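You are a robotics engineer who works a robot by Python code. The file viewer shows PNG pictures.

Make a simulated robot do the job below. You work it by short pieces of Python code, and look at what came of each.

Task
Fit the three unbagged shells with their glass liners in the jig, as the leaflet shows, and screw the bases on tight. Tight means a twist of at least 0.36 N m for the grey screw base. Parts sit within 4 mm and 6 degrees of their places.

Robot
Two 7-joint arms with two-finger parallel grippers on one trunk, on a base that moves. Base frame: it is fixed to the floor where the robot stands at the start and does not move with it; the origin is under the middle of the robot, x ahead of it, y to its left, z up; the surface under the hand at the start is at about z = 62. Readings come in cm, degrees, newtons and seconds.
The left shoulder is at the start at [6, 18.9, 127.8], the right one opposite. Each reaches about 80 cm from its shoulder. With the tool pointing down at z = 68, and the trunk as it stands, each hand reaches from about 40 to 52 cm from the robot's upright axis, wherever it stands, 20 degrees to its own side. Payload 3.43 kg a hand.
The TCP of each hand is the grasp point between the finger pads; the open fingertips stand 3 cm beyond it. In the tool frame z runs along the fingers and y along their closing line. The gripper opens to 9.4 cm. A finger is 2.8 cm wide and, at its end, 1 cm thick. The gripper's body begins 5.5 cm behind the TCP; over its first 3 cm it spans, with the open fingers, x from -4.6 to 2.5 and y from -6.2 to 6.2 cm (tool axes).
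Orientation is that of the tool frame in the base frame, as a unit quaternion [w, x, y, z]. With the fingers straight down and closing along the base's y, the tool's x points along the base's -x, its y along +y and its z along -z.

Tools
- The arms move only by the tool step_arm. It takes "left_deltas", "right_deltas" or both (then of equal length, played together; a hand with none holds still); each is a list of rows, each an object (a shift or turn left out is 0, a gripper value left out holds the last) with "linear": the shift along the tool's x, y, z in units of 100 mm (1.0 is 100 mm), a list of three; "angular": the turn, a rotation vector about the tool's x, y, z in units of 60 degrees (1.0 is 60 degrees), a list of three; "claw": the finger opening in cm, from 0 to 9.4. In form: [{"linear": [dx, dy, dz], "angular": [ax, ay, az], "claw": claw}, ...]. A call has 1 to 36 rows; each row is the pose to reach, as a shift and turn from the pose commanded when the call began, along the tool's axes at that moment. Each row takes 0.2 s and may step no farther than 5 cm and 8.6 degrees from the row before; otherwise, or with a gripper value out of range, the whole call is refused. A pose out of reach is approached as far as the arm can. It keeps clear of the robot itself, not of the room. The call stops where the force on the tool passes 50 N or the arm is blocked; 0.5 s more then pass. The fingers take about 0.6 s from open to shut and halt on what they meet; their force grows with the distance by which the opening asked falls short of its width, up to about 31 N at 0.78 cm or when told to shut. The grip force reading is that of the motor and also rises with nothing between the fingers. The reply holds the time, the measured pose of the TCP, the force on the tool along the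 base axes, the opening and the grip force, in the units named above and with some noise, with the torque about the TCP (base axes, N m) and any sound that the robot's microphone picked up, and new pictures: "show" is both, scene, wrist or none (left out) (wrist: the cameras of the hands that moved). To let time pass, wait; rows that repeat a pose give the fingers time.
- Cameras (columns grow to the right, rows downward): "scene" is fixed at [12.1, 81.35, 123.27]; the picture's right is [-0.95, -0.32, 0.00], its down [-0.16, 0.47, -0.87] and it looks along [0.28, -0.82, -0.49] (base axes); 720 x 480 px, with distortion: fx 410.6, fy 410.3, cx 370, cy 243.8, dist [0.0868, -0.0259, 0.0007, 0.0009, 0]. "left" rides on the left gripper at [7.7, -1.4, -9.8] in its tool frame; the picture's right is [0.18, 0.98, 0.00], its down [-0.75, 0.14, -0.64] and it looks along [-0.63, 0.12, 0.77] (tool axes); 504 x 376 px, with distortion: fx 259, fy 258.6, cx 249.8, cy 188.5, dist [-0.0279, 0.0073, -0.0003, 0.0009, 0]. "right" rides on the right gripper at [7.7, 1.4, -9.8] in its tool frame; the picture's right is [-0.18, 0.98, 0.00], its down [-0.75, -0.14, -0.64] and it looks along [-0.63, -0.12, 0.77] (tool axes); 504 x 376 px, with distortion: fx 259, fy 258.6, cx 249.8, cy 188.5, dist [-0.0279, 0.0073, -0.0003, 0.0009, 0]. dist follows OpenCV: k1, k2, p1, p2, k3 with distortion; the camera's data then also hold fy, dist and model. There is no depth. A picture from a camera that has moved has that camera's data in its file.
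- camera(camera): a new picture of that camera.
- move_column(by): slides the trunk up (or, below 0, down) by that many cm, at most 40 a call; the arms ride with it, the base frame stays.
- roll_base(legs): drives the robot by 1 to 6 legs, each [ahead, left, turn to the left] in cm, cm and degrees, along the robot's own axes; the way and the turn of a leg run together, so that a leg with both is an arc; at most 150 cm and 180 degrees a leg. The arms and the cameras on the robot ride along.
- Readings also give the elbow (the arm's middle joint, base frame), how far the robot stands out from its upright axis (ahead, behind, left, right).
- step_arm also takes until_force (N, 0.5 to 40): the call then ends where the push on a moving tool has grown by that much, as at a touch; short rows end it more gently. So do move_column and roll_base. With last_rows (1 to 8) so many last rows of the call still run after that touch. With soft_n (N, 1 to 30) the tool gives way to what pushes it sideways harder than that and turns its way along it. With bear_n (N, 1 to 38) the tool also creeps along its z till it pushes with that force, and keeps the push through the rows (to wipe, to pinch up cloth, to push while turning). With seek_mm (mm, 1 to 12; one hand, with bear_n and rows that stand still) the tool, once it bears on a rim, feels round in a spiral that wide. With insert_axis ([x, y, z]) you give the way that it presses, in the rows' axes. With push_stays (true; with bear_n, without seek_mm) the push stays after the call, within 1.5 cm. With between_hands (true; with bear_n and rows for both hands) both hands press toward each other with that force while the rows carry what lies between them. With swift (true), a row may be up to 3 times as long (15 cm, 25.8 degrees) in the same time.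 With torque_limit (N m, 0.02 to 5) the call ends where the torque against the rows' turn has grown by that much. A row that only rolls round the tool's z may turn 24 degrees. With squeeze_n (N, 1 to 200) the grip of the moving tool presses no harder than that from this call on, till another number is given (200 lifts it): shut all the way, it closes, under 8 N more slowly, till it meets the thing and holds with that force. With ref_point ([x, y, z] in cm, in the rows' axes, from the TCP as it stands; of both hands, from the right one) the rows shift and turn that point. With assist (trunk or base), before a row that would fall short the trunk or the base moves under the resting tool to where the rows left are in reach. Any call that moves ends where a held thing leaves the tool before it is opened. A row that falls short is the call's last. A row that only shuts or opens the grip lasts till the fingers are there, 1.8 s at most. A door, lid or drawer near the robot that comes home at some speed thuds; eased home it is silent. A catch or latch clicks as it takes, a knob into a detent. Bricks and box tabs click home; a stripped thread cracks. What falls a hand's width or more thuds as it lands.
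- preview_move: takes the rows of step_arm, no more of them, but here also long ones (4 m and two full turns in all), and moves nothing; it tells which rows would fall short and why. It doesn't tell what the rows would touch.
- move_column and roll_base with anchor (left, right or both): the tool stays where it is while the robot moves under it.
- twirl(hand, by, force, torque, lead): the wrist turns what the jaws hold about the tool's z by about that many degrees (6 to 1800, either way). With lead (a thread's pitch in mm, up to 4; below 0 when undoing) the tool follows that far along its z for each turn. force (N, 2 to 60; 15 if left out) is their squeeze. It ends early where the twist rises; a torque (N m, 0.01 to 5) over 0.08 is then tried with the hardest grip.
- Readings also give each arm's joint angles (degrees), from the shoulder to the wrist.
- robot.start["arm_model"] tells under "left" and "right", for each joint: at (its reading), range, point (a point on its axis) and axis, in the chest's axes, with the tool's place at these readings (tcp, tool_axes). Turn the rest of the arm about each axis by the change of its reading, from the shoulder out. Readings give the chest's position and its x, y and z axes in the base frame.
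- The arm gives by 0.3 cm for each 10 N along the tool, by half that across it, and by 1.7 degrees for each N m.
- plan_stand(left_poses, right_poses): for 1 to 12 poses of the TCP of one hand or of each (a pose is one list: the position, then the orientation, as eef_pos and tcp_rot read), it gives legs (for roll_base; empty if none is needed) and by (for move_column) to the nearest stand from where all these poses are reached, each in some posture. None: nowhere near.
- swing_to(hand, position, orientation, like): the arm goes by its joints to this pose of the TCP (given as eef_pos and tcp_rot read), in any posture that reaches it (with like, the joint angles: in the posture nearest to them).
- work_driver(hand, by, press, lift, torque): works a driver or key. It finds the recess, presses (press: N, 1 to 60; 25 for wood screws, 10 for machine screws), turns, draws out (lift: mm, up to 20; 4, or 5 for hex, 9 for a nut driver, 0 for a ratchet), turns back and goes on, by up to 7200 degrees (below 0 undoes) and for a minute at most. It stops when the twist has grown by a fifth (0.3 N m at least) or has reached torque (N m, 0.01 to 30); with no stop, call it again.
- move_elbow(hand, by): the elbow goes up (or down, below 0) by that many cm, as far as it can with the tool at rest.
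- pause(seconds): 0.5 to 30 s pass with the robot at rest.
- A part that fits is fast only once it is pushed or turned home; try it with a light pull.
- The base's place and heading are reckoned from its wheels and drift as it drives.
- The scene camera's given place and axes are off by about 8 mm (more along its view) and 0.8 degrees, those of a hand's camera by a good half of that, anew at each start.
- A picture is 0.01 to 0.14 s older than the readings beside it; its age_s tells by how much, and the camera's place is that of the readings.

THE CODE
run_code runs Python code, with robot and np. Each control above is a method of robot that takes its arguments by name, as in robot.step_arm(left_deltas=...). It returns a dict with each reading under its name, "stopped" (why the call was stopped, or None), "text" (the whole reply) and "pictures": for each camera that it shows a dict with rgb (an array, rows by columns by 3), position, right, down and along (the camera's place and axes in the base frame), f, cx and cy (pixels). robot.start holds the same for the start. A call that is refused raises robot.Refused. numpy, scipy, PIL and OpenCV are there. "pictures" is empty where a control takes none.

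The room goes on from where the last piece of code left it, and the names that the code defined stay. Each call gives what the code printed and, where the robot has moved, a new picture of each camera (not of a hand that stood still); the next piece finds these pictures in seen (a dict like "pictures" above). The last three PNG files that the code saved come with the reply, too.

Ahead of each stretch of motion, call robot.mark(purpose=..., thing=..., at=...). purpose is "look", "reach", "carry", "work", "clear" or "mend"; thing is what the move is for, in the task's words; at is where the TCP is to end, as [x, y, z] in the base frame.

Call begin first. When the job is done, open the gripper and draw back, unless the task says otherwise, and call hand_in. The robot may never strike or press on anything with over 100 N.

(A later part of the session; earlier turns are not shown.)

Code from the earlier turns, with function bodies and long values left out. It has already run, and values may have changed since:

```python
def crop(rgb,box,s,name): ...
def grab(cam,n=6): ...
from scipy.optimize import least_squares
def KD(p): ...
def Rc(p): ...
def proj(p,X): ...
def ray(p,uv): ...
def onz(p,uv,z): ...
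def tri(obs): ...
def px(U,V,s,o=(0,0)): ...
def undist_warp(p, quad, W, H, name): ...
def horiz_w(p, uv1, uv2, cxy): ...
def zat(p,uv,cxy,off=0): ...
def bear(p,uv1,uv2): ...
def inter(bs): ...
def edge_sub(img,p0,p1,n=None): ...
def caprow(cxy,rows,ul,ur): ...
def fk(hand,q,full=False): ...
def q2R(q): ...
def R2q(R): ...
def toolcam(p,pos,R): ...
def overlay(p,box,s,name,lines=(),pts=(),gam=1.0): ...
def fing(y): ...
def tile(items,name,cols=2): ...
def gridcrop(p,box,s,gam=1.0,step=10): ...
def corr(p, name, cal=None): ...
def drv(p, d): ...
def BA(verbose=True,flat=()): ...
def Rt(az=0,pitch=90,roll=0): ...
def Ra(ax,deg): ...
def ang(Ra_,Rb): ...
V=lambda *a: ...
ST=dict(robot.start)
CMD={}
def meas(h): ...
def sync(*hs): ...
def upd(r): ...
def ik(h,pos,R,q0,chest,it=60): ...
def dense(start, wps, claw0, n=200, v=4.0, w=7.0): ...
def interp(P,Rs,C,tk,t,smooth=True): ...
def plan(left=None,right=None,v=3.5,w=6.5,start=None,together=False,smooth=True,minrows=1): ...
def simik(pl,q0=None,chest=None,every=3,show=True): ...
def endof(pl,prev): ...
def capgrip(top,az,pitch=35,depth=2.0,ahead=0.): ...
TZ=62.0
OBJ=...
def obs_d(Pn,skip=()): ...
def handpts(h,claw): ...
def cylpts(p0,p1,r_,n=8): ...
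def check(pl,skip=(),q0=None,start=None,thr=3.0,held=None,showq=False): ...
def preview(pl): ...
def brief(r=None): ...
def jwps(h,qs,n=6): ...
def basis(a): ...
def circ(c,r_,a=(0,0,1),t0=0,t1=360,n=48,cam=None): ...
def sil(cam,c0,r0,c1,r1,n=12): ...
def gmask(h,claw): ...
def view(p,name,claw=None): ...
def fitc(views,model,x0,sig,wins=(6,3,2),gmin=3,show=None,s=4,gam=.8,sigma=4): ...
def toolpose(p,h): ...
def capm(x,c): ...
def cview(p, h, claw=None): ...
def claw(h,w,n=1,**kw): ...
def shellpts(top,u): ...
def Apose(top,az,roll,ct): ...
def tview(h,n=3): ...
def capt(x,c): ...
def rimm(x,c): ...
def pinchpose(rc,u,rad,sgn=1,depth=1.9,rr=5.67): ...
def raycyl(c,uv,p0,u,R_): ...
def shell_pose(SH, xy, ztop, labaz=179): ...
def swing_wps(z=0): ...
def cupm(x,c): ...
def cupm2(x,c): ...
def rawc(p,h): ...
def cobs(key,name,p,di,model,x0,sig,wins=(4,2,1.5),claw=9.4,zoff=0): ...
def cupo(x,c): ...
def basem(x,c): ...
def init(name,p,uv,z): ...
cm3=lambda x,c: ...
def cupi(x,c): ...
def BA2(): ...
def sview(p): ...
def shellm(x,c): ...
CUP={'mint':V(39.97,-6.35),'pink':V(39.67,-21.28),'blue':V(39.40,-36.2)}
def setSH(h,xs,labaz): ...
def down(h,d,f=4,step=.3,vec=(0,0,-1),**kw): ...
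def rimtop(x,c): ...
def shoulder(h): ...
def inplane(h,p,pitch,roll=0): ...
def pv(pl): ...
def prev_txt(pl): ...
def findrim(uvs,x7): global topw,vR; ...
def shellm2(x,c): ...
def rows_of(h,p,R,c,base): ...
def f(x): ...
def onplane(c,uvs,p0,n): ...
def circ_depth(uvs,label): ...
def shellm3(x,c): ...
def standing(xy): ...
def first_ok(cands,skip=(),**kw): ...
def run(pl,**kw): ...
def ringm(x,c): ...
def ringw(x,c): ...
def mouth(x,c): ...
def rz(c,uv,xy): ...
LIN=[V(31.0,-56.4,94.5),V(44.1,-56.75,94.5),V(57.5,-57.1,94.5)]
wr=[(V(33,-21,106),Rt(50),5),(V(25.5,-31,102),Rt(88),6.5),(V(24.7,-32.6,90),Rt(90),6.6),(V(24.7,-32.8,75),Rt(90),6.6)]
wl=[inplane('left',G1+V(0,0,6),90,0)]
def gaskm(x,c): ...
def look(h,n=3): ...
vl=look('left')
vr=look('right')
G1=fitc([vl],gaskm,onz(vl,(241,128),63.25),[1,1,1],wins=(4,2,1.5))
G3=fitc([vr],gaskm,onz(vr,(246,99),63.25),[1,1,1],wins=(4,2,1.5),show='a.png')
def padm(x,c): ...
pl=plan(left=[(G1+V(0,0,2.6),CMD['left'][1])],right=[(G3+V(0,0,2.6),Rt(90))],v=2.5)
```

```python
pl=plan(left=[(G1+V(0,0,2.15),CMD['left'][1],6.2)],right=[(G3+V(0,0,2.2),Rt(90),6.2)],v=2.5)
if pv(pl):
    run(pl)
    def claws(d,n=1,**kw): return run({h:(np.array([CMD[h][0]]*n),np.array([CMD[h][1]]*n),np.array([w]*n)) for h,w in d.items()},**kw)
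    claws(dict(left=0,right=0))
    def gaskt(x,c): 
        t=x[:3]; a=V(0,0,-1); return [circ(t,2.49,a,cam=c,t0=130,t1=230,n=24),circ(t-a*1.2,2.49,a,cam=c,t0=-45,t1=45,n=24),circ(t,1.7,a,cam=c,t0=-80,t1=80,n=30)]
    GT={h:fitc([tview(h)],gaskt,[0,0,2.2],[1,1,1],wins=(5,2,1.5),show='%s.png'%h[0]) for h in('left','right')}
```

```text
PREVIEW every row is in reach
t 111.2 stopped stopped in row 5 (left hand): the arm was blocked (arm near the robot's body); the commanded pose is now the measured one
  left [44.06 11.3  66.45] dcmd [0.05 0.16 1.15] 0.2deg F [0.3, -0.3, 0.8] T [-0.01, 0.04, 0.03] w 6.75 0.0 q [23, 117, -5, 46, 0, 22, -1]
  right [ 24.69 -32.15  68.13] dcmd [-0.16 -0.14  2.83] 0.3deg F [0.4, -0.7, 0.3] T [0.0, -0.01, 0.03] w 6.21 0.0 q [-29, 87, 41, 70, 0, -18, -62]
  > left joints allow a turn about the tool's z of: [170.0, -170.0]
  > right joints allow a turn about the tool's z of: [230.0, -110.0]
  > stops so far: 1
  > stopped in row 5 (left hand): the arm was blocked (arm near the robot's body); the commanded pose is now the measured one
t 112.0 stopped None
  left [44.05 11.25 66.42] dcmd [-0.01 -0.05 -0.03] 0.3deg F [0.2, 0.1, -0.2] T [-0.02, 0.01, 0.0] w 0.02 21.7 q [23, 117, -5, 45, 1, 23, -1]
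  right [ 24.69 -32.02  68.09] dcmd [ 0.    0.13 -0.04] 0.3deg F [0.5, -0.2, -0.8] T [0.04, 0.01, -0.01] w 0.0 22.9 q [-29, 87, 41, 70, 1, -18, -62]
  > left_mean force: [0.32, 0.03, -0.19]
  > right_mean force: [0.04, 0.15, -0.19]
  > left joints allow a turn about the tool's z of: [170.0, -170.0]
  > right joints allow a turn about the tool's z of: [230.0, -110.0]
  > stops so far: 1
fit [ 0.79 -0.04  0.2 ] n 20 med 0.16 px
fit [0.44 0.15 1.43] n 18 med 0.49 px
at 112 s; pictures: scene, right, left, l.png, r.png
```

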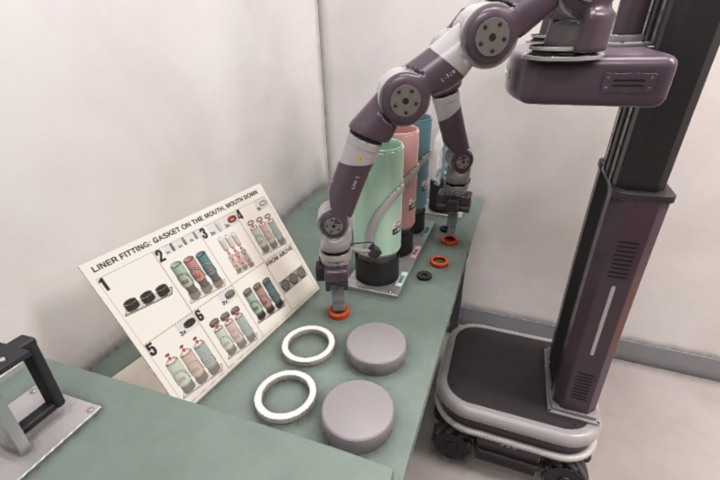

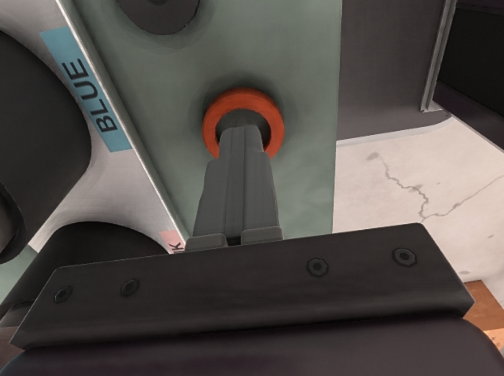

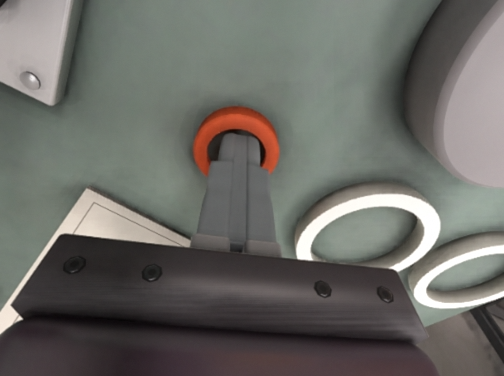

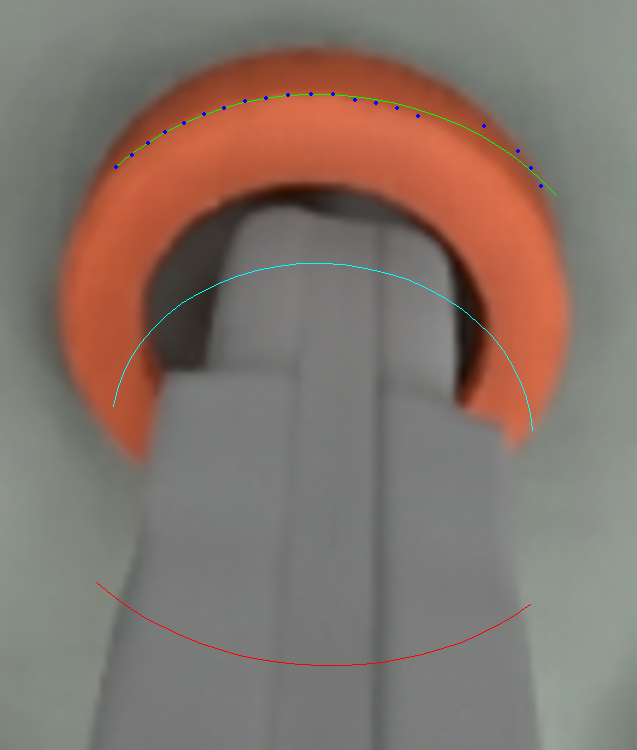

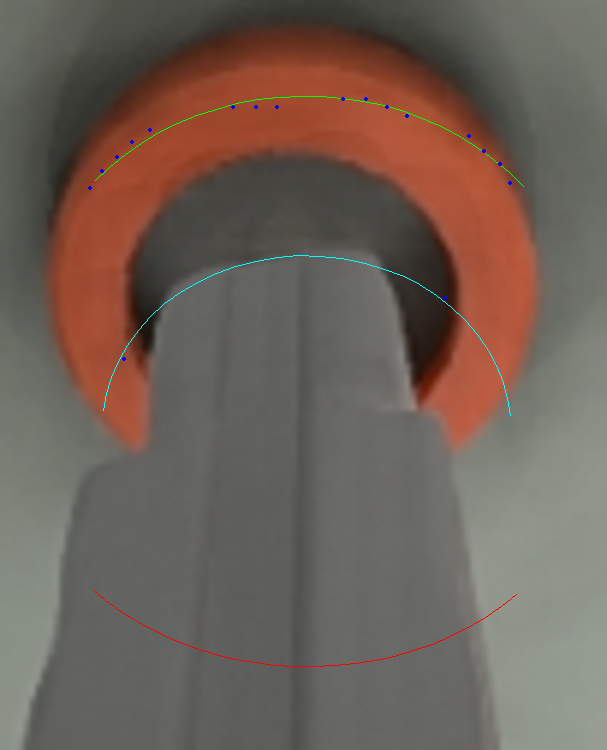

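```python
class Halt(Exception): pass
_run1=run
def run(pl,ok=False,**kw):
    r=_run1(pl,**kw)
    if r['stopped'] and not ok and 'until_force' not in kw and 'torque_limit' not in kw: raise Halt(r['stopped'])
    return r
def column(by,**kw):
    r=upd(robot.move_column(by=by,**kw)); sync(); brief(); return r
robot.mark(purpose='mend',thing='gaskets',at=(G3+V(0,0,2.2)).tolist())
claws(dict(left=6.4,right=6.4),quiet=True)
column(-1.1)
run(plan(right=[(G3+V(0,0,2.2),Rt(90))],v=1.5))
print(CMD['left'][0],CMD['right'][0])
```

```text
t 113.7 stopped None
  left [43.93 11.15 65.28] dcmd [0. 0. 0.] 0.0deg F [0.0, -0.5, -0.4] T [0.03, 0.01, 0.0] w 6.41 0.1 q [23, 117, -5, 45, 1, 22, -2]
  right [ 24.59 -31.98  67.06] dcmd [0. 0. 0.] 0.0deg F [0.3, 0.2, 0.6] T [-0.01, 0.0, -0.04] w 6.37 0.1 q [-29, 87, 40, 70, 1, -18, -62]
  > stops so far: 1
t 115.2 stopped None
  left [43.9  11.19 65.25] dcmd [-0.03  0.04 -0.03] 0.0deg F [-0.8, 0.1, 0.5] T [-0.01, 0.0, 0.01] w 6.41 0.0 q [23, 117, -5, 45, 1, 22, -2]
  right [ 25.08 -32.04  65.14] dcmd [ 0.23 -0.03 -0.16] 0.5deg F [0.8, -0.1, 0.3] T [-0.01, -0.01, -0.01] w 6.37 0.1 q [-28, 92, 39, 66, 0, -17, -62]
  > right joints allow a turn about the tool's z of: [230.0, -110.0]
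  > stops so far: 1
[43.93 11.15 65.28] [ 25.08 -32.04  65.14]
at 115 s; pictures: scene, right, left
```

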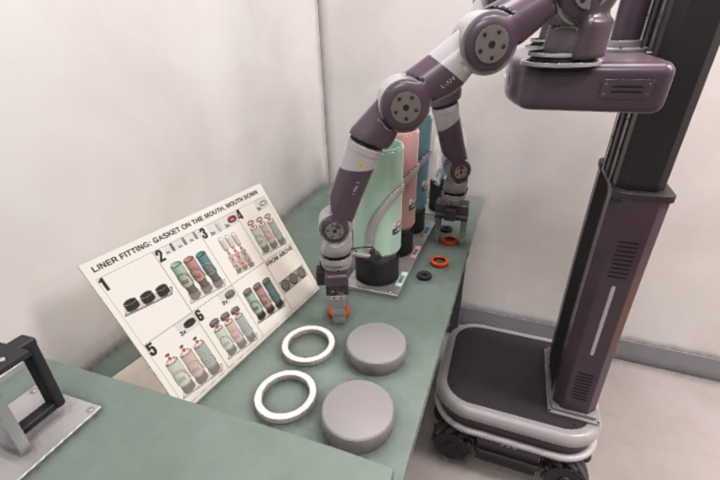

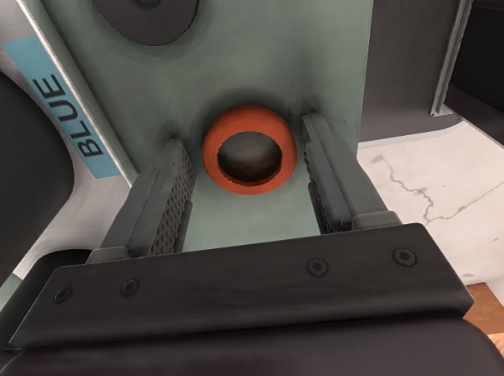

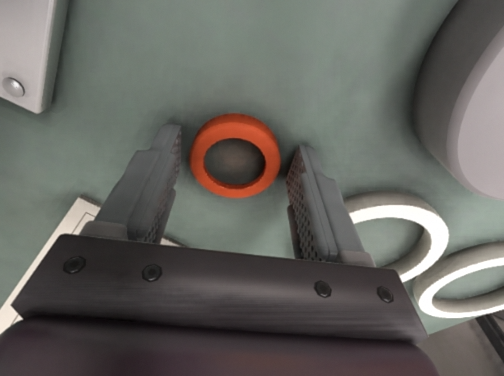

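```python
robot.mark(purpose='reach',thing='gaskets',at=(G3+V(0,0,2.2)).tolist())
claws(dict(left=0,right=0))
GT={h:fitc([tview(h)],gaskt,[0,0,2.1],[1,1,1],wins=(5,2,1.5),show='%s.png'%h[0]) for h in('left','right')}
```

```text
t 116.3 stopped None
  left [43.9  11.18 65.29] dcmd [-0.03  0.03  0.01] 0.3deg F [-0.2, 0.4, 0.7] T [0.01, -0.03, -0.04] w 4.99 30.9 q [23, 117, -5, 45, 1, 23, -1]
  right [ 25.05 -32.04  65.14] dcmd [-0.03  0.    0.  ] 0.1deg F [0.4, 0.4, -0.3] T [0.0, 0.0, -0.04] w 4.98 31.0 q [-28, 92, 39, 66, 0, -16, -62]
  > left_mean force: [0.22, -0.16, 0.42]
  > right_mean force: [-0.07, -0.07, -0.13]
  > left joints allow a turn about the tool's z of: [170.0, -170.0]
  > right joints allow a turn about the tool's z of: [230.0, -110.0]
  > stops so far: 1
fit [-0.05 -0.01  2.12] n 78 med 0.04 px
fit [-0.16 -0.01  1.95] n 78 med 0.03 px
at 116 s; pictures: scene, right, left, l.png, r.png
```

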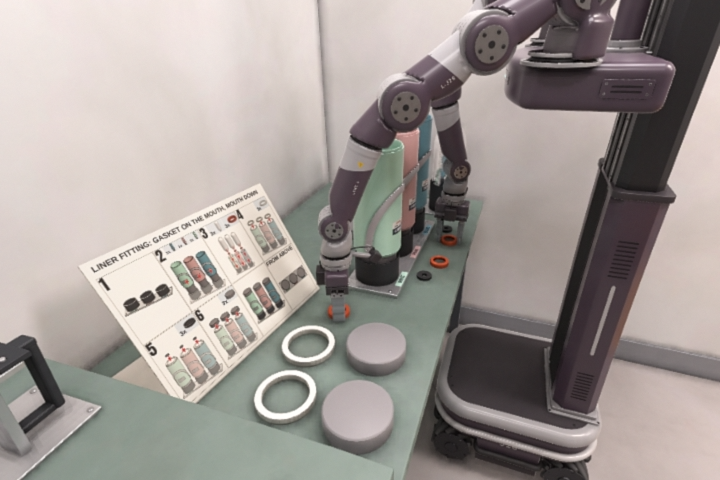

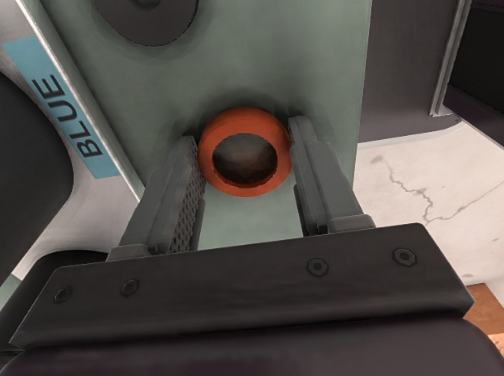

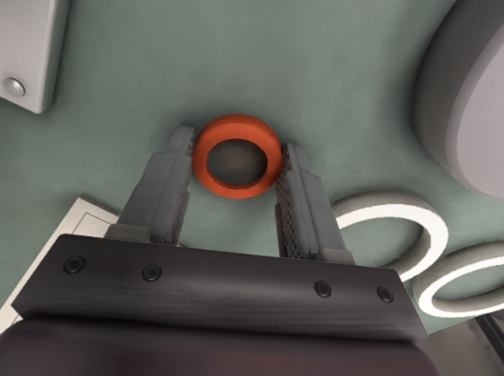

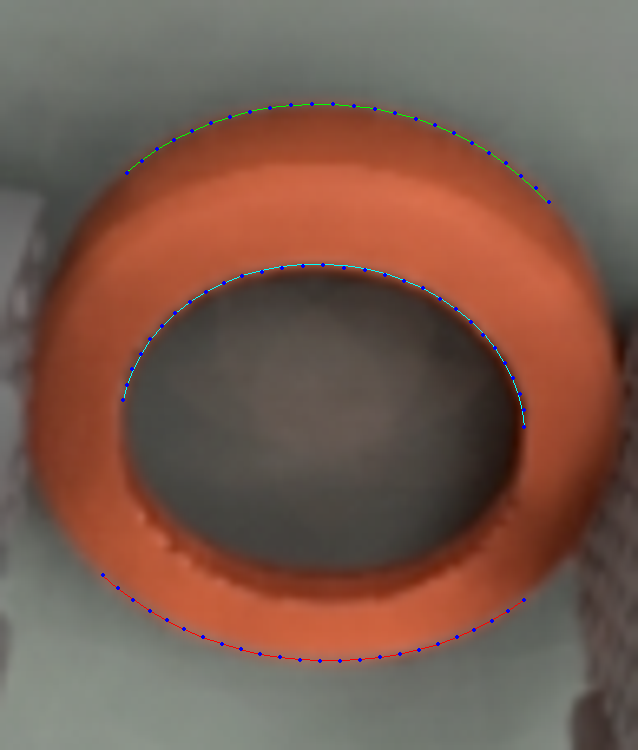

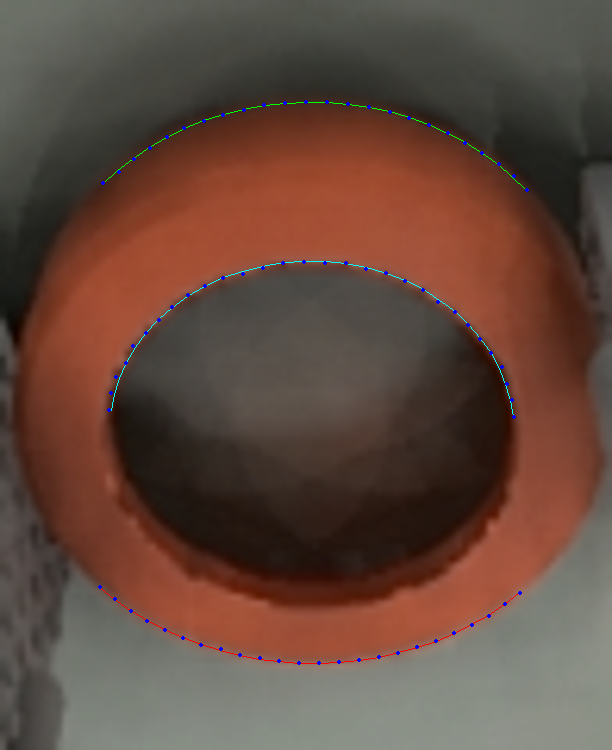

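```python
Rl=Rt(-5)
wr=[(V(24.8,-32.3,75),Rt(90)),(V(24.8,-32.6,92),Rt(90)),(V(27,-37,103),Rt(80)),(V(37,-51,103.5),Rt(25)),(LIN[1]+V(0,0,7.2),Rl)]
wl=[inplane('left',V(43,11.5,80),90),inplane('left',V(38,10,100),90)]
pl=plan(right=wr,left=wl,v=3.8); check(pl,showq=5)
if pv(pl):
    robot.mark(purpose='carry',thing='gasket onto the middle liner',at=(LIN[1]+V(0,0,2.3)).tolist())
    run(pl); vr=look('right',4); crop(vr['rgb'],(130,20,370,240),5,'a.png')
```

```text
left 0 [44. 11. 66.] [ 22. 115.  -4.  47.   0.  22.  -0.] 0.0 0.0
right 0 [ 25. -32.  66.] [-28.  89.  40.  68.  -1. -18. -62.] 0.0 0.0
left 5 [44. 11. 73.] [23. 95.  2. 70. -0. 13.  0.] 0.0 0.0
right 5 [ 25. -32.  85.] [-27.  47.  48. 106.  -0. -20. -63.] 0.0 0.0
left 10 [43. 11. 81.] [23. 80.  4. 86. -1. 11.  1.] 0.0 0.0
right 10 [ 27. -37. 103.] [-14.  12.  33. 132.   2.   2. -69.] 0.0 0.0
left 15 [42. 11. 88.] [24. 66.  5. 99. -1. 10.  1.] 0.0 0.0
right 15 [ 32. -45. 103.] [  7.  16.  30. 124.   0.  10. -57.] 0.0 0.0
left 20 [40. 11. 95.] [ 24.  52.   5. 111.  -1.  12.   0.] 0.0 0.0
right 20 [ 39. -53. 103.] [ 18.  27.  24. 108.   0.  21. -35.] 0.0 0.0
left 24 [ 38.  10. 100.] [ 24.  43.   4. 118.  -0.  14.   0.] 0.0 0.0
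right 24 [ 44. -57. 102.] [ 21.  38.  20.  94.   0.  28. -16.] 0.0 0.0
rows 25 ikerr {'left': [0.0, 0.0], 'right': [0.0, 0.0]} near {('left', 'hand', 'table'): (0.8, 0), ('left', 'arm', 'chest'): (-1.4, 0), ('right', 'hand', 'blueJ'): (2.1, 0), ('right', 'hand', 'table'): (1.4, 0), ('right', 'arm', 'blueJ'): (2.5, 0), ('right', 'arm', 'chest'): (2.1, 0), ('right', 'hand', 'chest'): (3.0, 8)}
PREVIEW every row is in reach
t 122.5 stopped None
  left [37.98 10.04 99.86] dcmd [-0.02  0.04 -0.14] 0.3deg F [-0.1, 0.0, 0.2] T [0.0, 0.02, -0.05] w 4.99 31.0 q [25, 42, 8, 116, -1, 14, 0]
  right [ 44.11 -56.91 101.62] dcmd [ 0.01 -0.16 -0.08] 0.3deg F [0.0, -0.5, 0.8] T [-0.01, -0.01, 0.01] w 4.98 30.8 q [21, 46, 4, 104, 0, 26, -16]
  > left joints allow a turn about the tool's z of: [170.0, -170.0]
  > right joints allow a turn about the tool's z of: [190.0, -150.0]
  > stops so far: 1
at 123 s; pictures: scene, right, left, a.png
```

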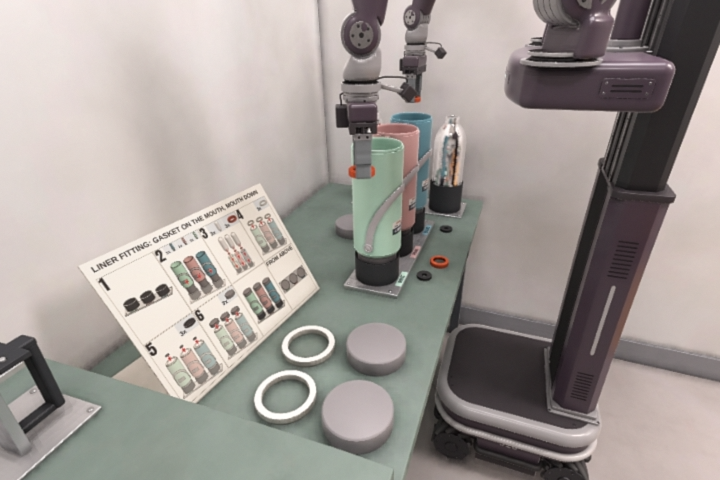

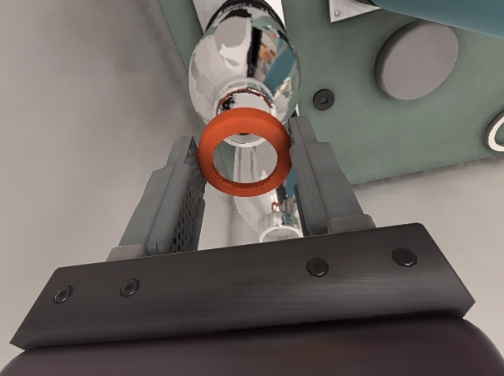

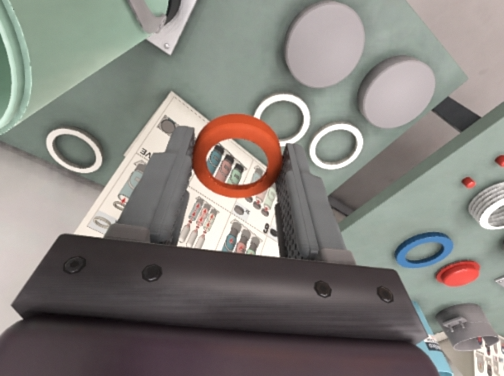

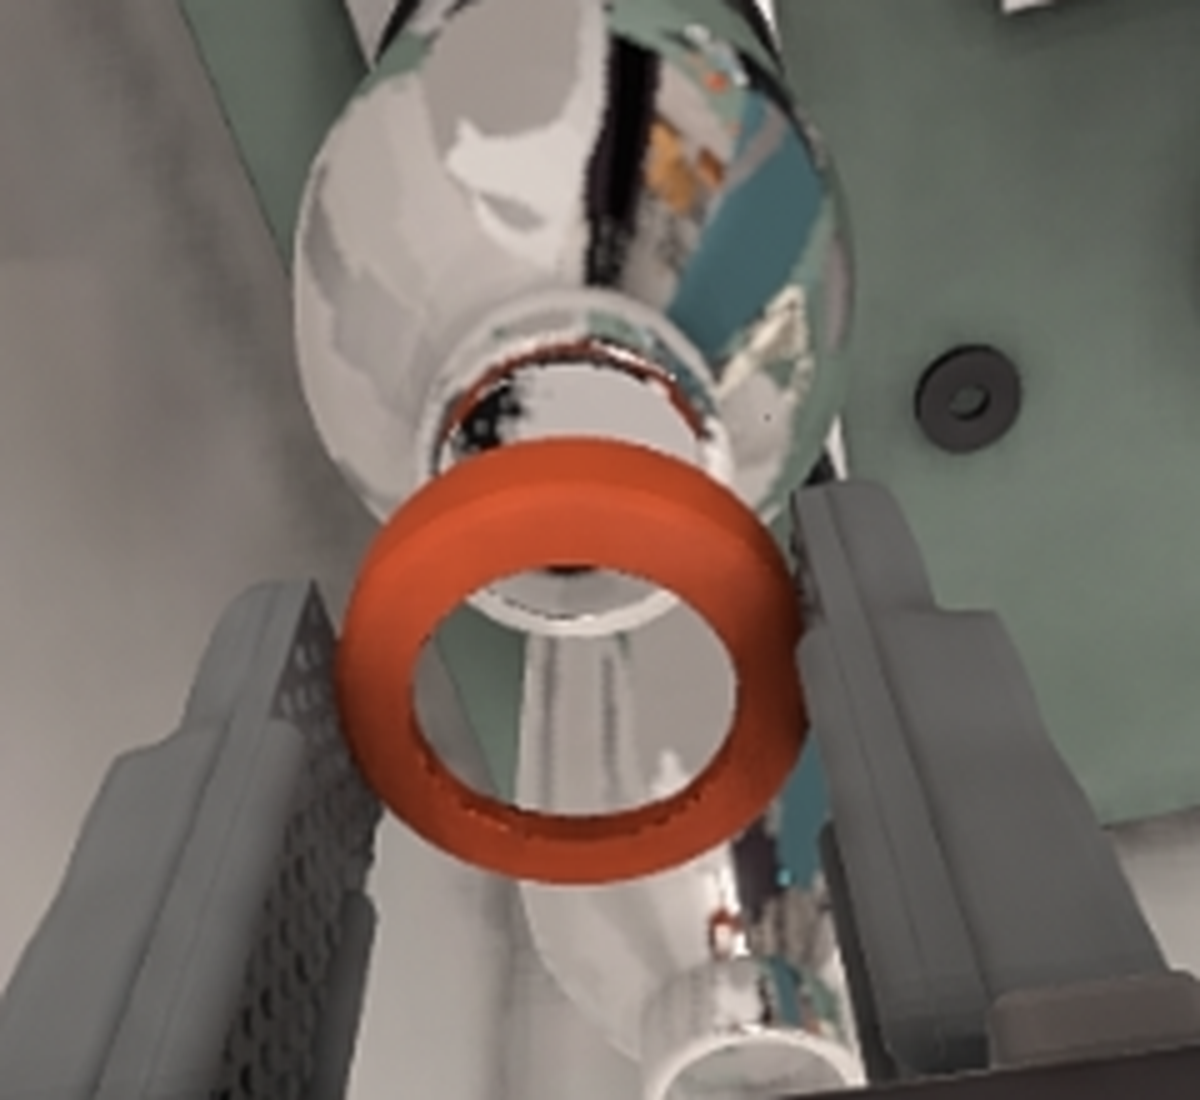

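```python
def fitpts(c,groups,x0,sig):
    # groups: (uvs, dz, radius)
    x0=np.array(x0,float)
    def f(x):
        r=[]
        for uvs,dz,rr in groups:
            X=np.atleast_2d(onz(c,uvs,x[2]+dz)); r+=list((np.linalg.norm(X[:,:2]-x[:2],axis=1)-rr)/.03)
        return np.r_[r,(x-x0)/sig]
    s=least_squares(f,x0); print(s.x,(s.fun[:-3]*.03).round(2)); return s.x
o=(130,20)
m=fitpts(vr,[([px(*q,5,o) for q in [(580,637),(480,610),(520,628),(640,626),(672,605),(413,472),(735,470)]],0,2.15),([px(*q,5,o) for q in [(580,288),(490,312),(670,325)]],-1.9,2.2)],LIN[1],V(1,1,.3))
overlay(vr,(195,65,295,160),11,'a.png',[circ(m,2.15,n=90),circ(m,1.8,n=90),circ(m-V(0,0,1.9),2.2,n=90)])
```

```text
[ 44.17 -56.95  94.69] [-0.01  0.01 -0.01  0.02 -0.02  0.02  0.04  0.    0.   -0.03]
at 123 s; pictures: a.png
```

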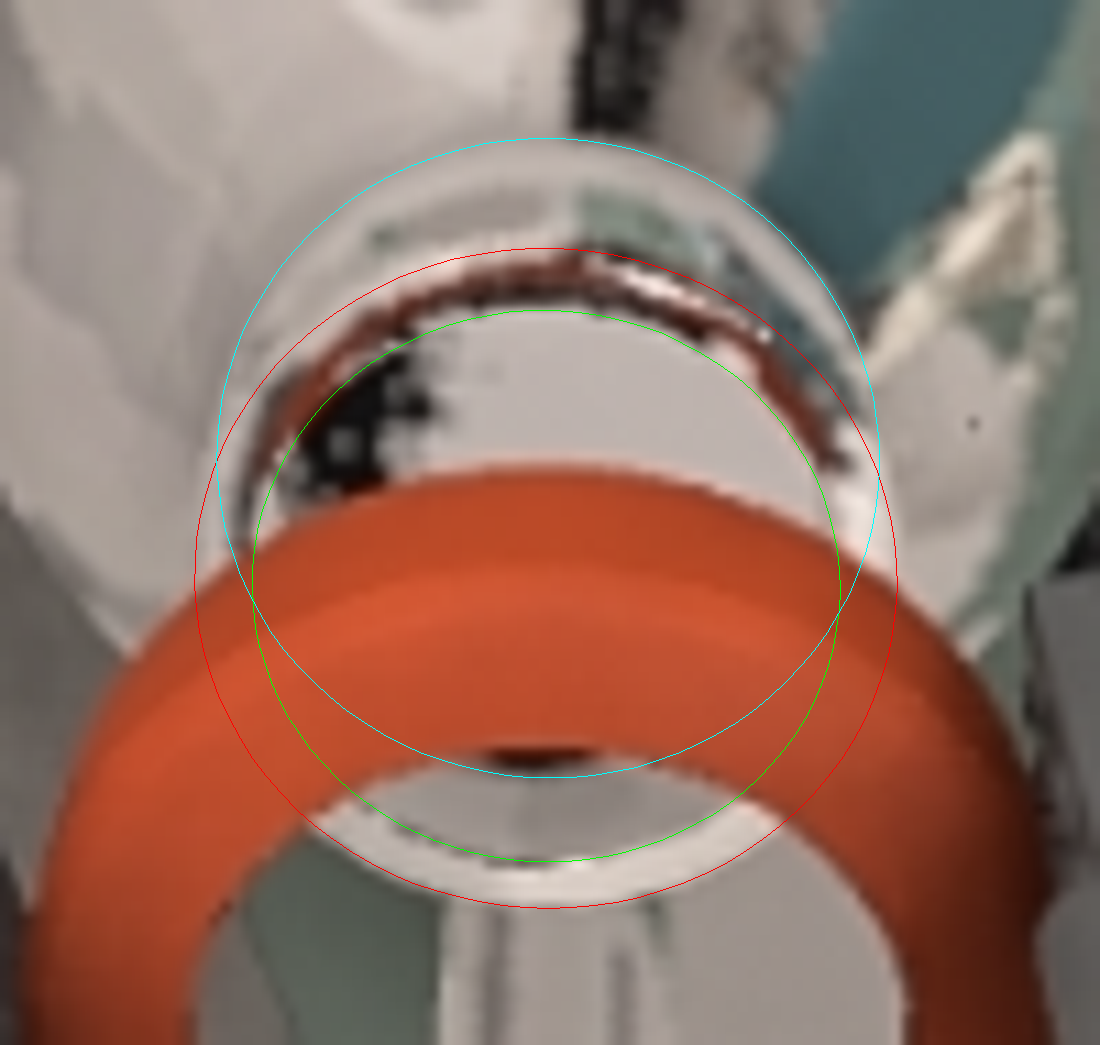

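```python
m1=m.copy(); Rl=Rt(-5)
def gpose(m,gap,h='right',R=None): R=Rl if R is None else R; return (m+V(0,0,gap+1.2)-R@GT[h],R)
run(plan(right=[gpose(m1+V(-.05,0,0),.7)],v=1.5),quiet=True)
r=down('right',2.0,4,.2)
print('gasket bottom - mouth',CMD['right'][0]+CMD['right'][1]@GT['right']-V(0,0,1.2)-m1)
vr=look('right',3); crop(vr['rgb'],(160,60,340,230),6,'a.png')
```

```text
t 126.5 stopped stopped in row 10 (right hand): the force on the tool changed by as much as was asked; the commanded pose now lies on the row's line, as far along as the tool got
  left [37.99 10.01 99.86] dcmd [ 0.01 -0.03  0.  ] 0.1deg F [-0.2, 0.1, 0.0] T [-0.03, -0.01, -0.04] w 4.99 31.2 q [25, 42, 8, 116, -1, 14, 0]
  right [ 44.01 -57.    96.67] dcmd [ 0.02 -0.16  0.13] 0.3deg F [0.3, -1.0, 0.8] T [-0.19, -0.05, -0.03] w 4.98 30.5 q [21, 52, 7, 101, -1, 20, -15]
  > right joints allow a turn about the tool's z of: [190.0, -150.0]
  > heard: snap
  > stops so far: 1
  > stopped in row 10 (right hand): the force on the tool changed by as much as was asked; the commanded pose now lies on the row's line, as far along as the tool got
gasket bottom - mouth [ 0.01 -0.08 -1.16]
at 127 s; pictures: scene, right, a.png
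```

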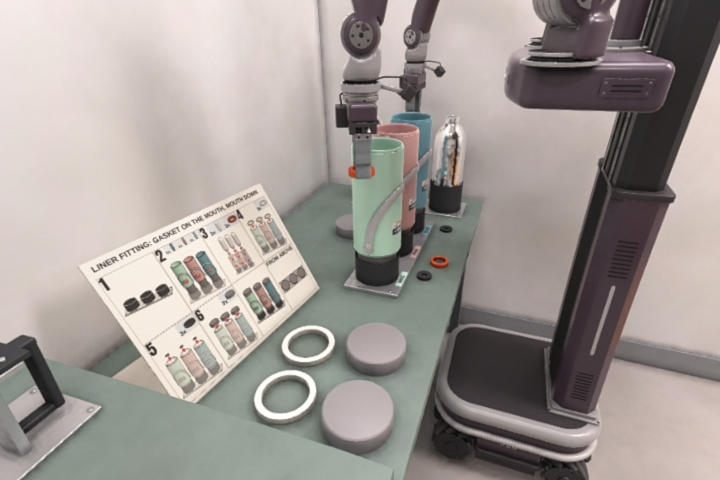

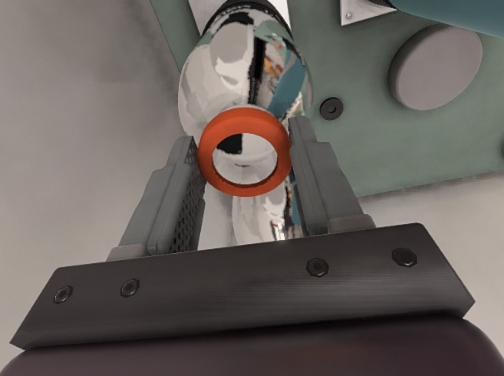

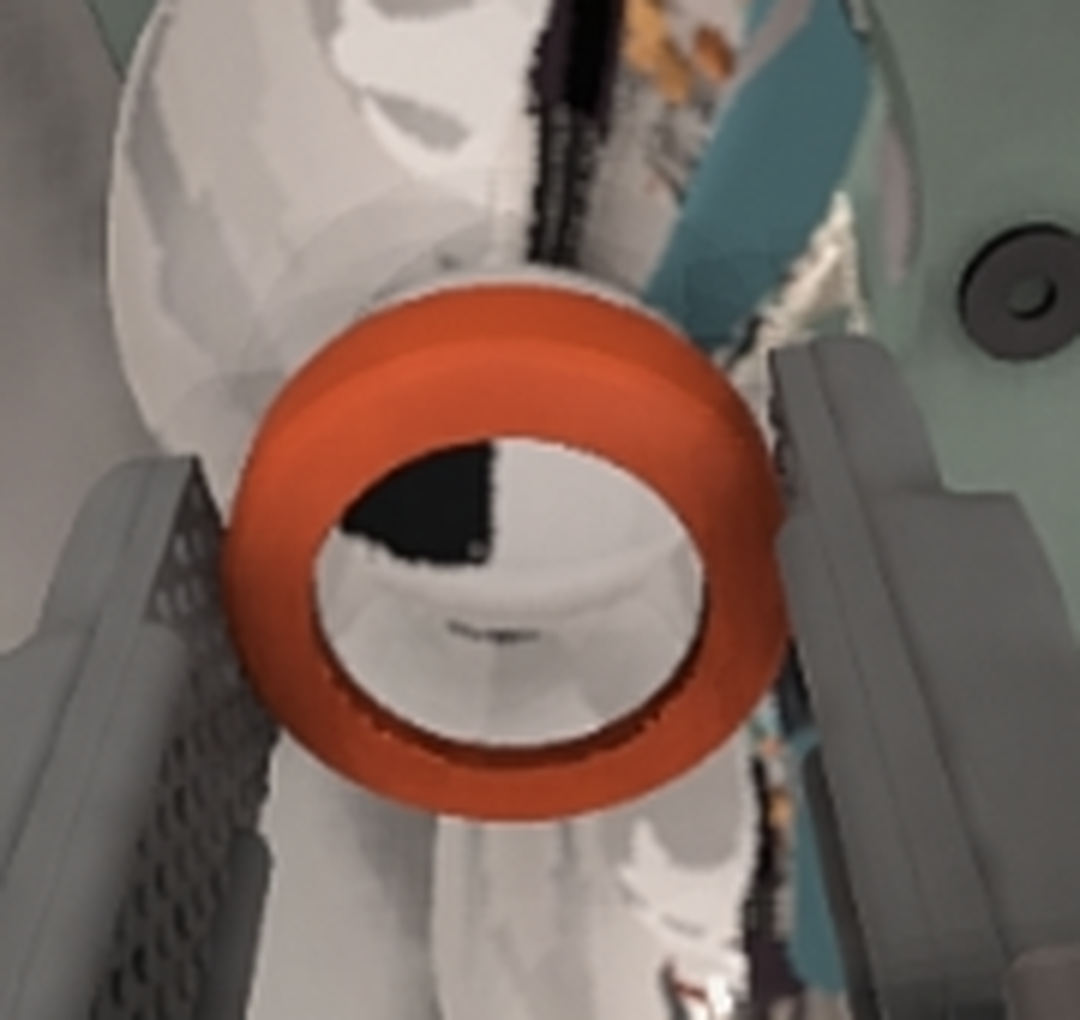

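```python
robot.mark(purpose='work',thing='gasket, light pull',at=(CMD['right'][0]+V(0,0,.8)).tolist())
p,R=CMD['right']; P_=np.array([p+V(0,0,z) for z in(.15,.3,.45,.6,.8,.8,.8,.8)])
run({'right':(P_,np.array([R]*8),np.zeros(8))})
vr=look('right',3); crop(vr['rgb'],(160,20,340,230),5,'a.png')
```

```text
t 128.2 stopped None
  left [38.   10.   99.86] dcmd [ 0.02 -0.04  0.  ] 0.1deg F [-0.4, 0.4, -0.6] T [-0.02, 0.01, 0.01] w 4.99 30.9 q [25, 42, 8, 116, -1, 14, 0]
  right [ 43.93 -57.11  97.42] dcmd [-0.08 -0.11 -0.05] 0.4deg F [-0.6, 0.5, -3.9] T [0.02, 0.03, -0.04] w 4.98 31.3 q [21, 51, 7, 101, 0, 21, -16]
  > left_mean force: [-0.31, 0.23, 0.37]
  > right_mean force: [0.43, 0.03, -4.46]
  > right joints allow a turn about the tool's z of: [190.0, -150.0]
  > stops so far: 1
at 128 s; pictures: scene, right, a.png
```

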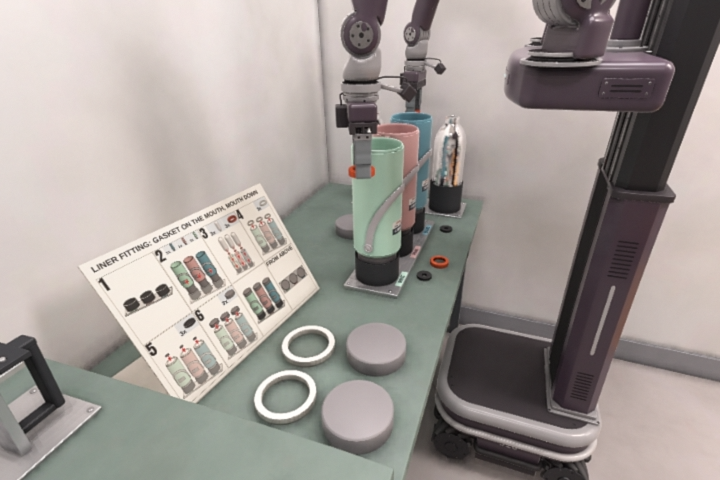

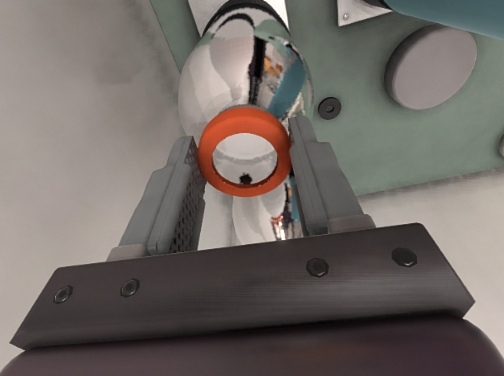

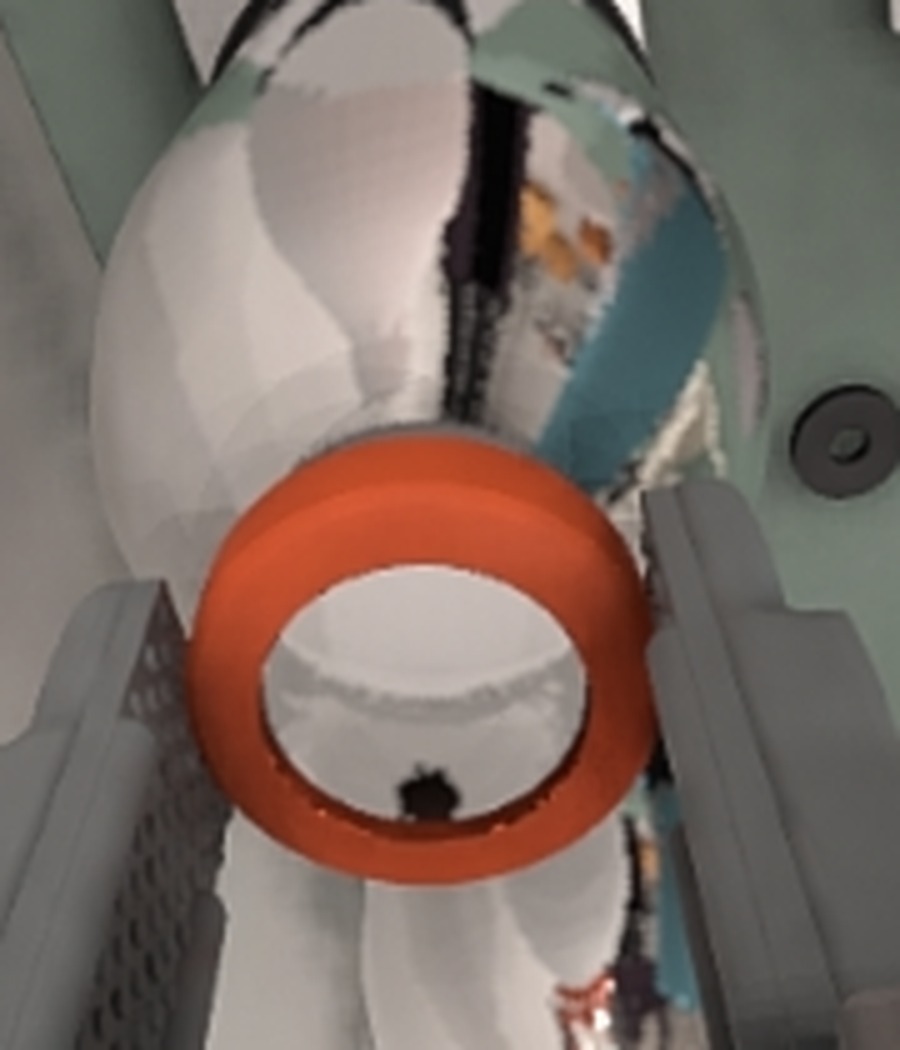

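```python
p,R=CMD['right']
robot.mark(purpose='clear',thing='gasket on the middle liner',at=(p+V(0,0,8)).tolist())
run({'right':(np.array([p+V(0,0,z) for z in(-.2,-.45,-.65,-.75,-.75)]),np.array([R]*5),np.zeros(5))})
p,R=CMD['right']
run(plan(right=[(p,R,7),(p+V(0,0,4),R),(p+V(-1,3,9),R)],v=3),quiet=True)
R9=grab('right',4); R9r=rawc(R9,'right'); crop(R9['rgb'],(0,0,504,260),3,'a.png')
```

```text
t 129.3 stopped None
  left [37.98 10.01 99.87] dcmd [ 0.   -0.03  0.01] 0.1deg F [0.0, 0.1, -1.3] T [0.01, -0.01, 0.02] w 4.99 31.2 q [25, 42, 8, 116, -1, 14, 0]
  right [ 43.98 -56.88  96.75] dcmd [0.05 0.23 0.08] 0.0deg F [-0.1, 0.2, -1.5] T [-0.05, 0.01, 0.0] w 4.97 31.2 q [21, 51, 7, 101, 0, 20, -16]
  > right joints allow a turn about the tool's z of: [190.0, -150.0]
  > stops so far: 1
at 131 s; pictures: scene, right, a.png
```

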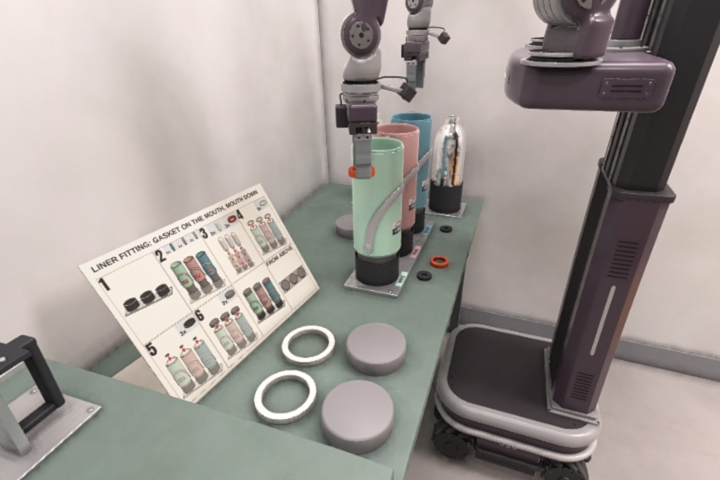

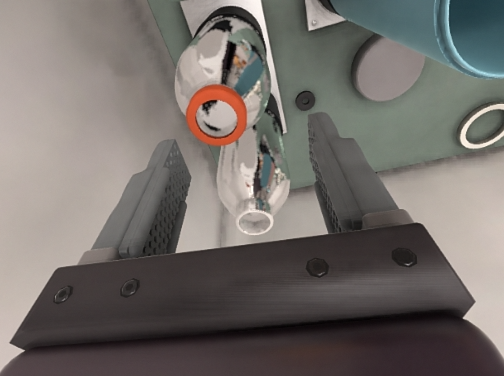

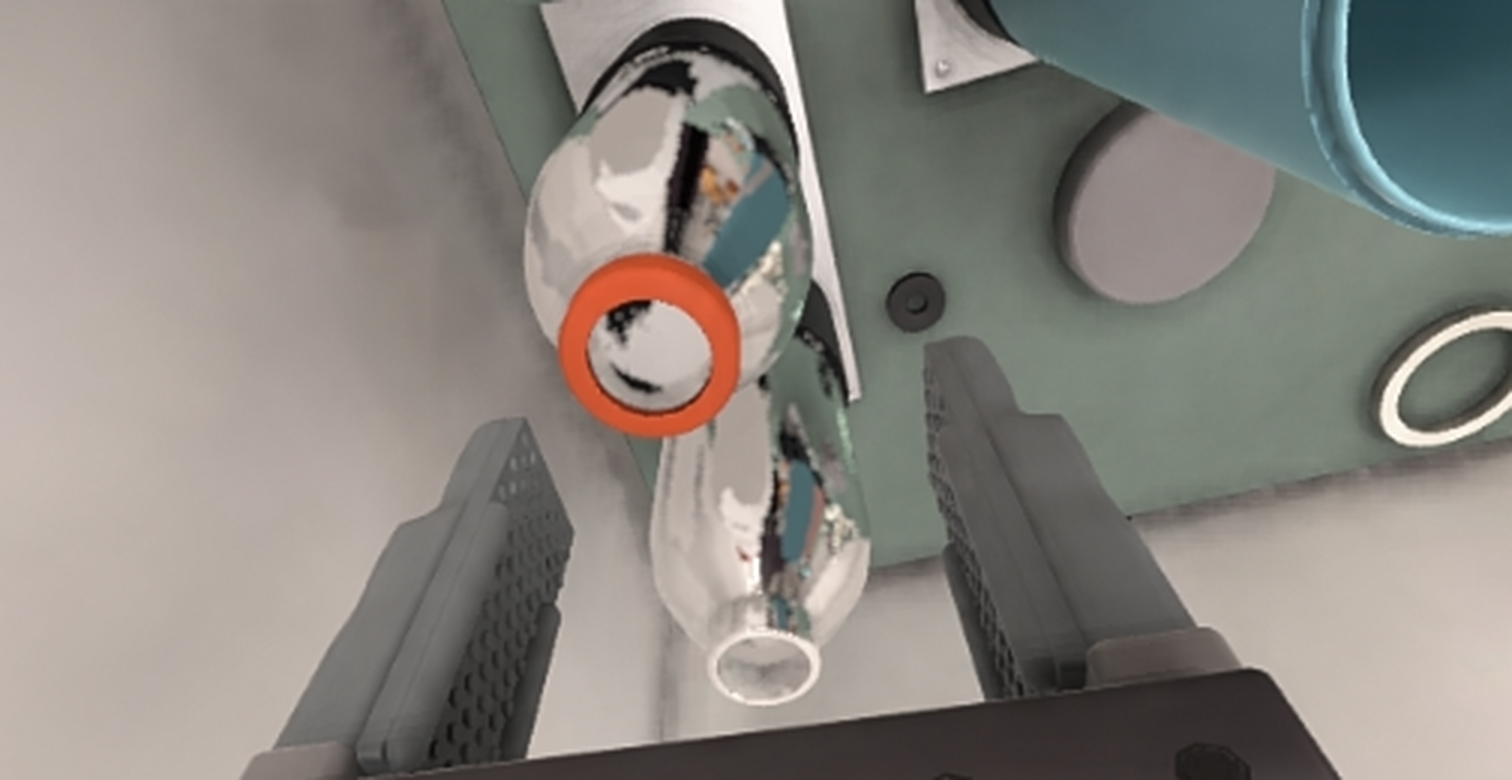

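```python
v9=view(R9r,'right',7); L1g=fitc([v9],gaskm,onz(v9,px(650,354,3),94.7),[1,1,1],wins=(3,2,1.5))
robot.mark(purpose='carry',thing='gasket from the left hand',at=[26,-22,108])
r=upd(robot.roll_base(legs=[[-15,0,0]])); sync(); brief(); print(ST['robot x, y, heading'],ST['chest position'])
vr=look('right',4); crop(vr['rgb'],(0,0,504,300),3,'a.png')
```

```text
fit [ 44.2  -56.73  94.94] n 83 med 0.04 px
t 133.2 stopped None
  left [22.97 10.05 99.91] dcmd [0. 0. 0.] 0.0deg F [0.6, -0.5, -0.5] T [0.0, 0.02, 0.03] w 4.99 31.1 q [25, 42, 8, 116, -1, 15, 0]
  right [ 27.74 -54.17 105.71] dcmd [0. 0. 0.] 0.0deg F [0.2, -0.1, -0.3] T [0.0, 0.05, 0.01] w 6.97 0.2 q [18, 37, 5, 109, 0, 29, -13]
  > stops so far: 1
[-14.95, -23.3, -0.2] [-15.05, -23.48, 126.18]
at 133 s; pictures: scene, right, left, a.png
```

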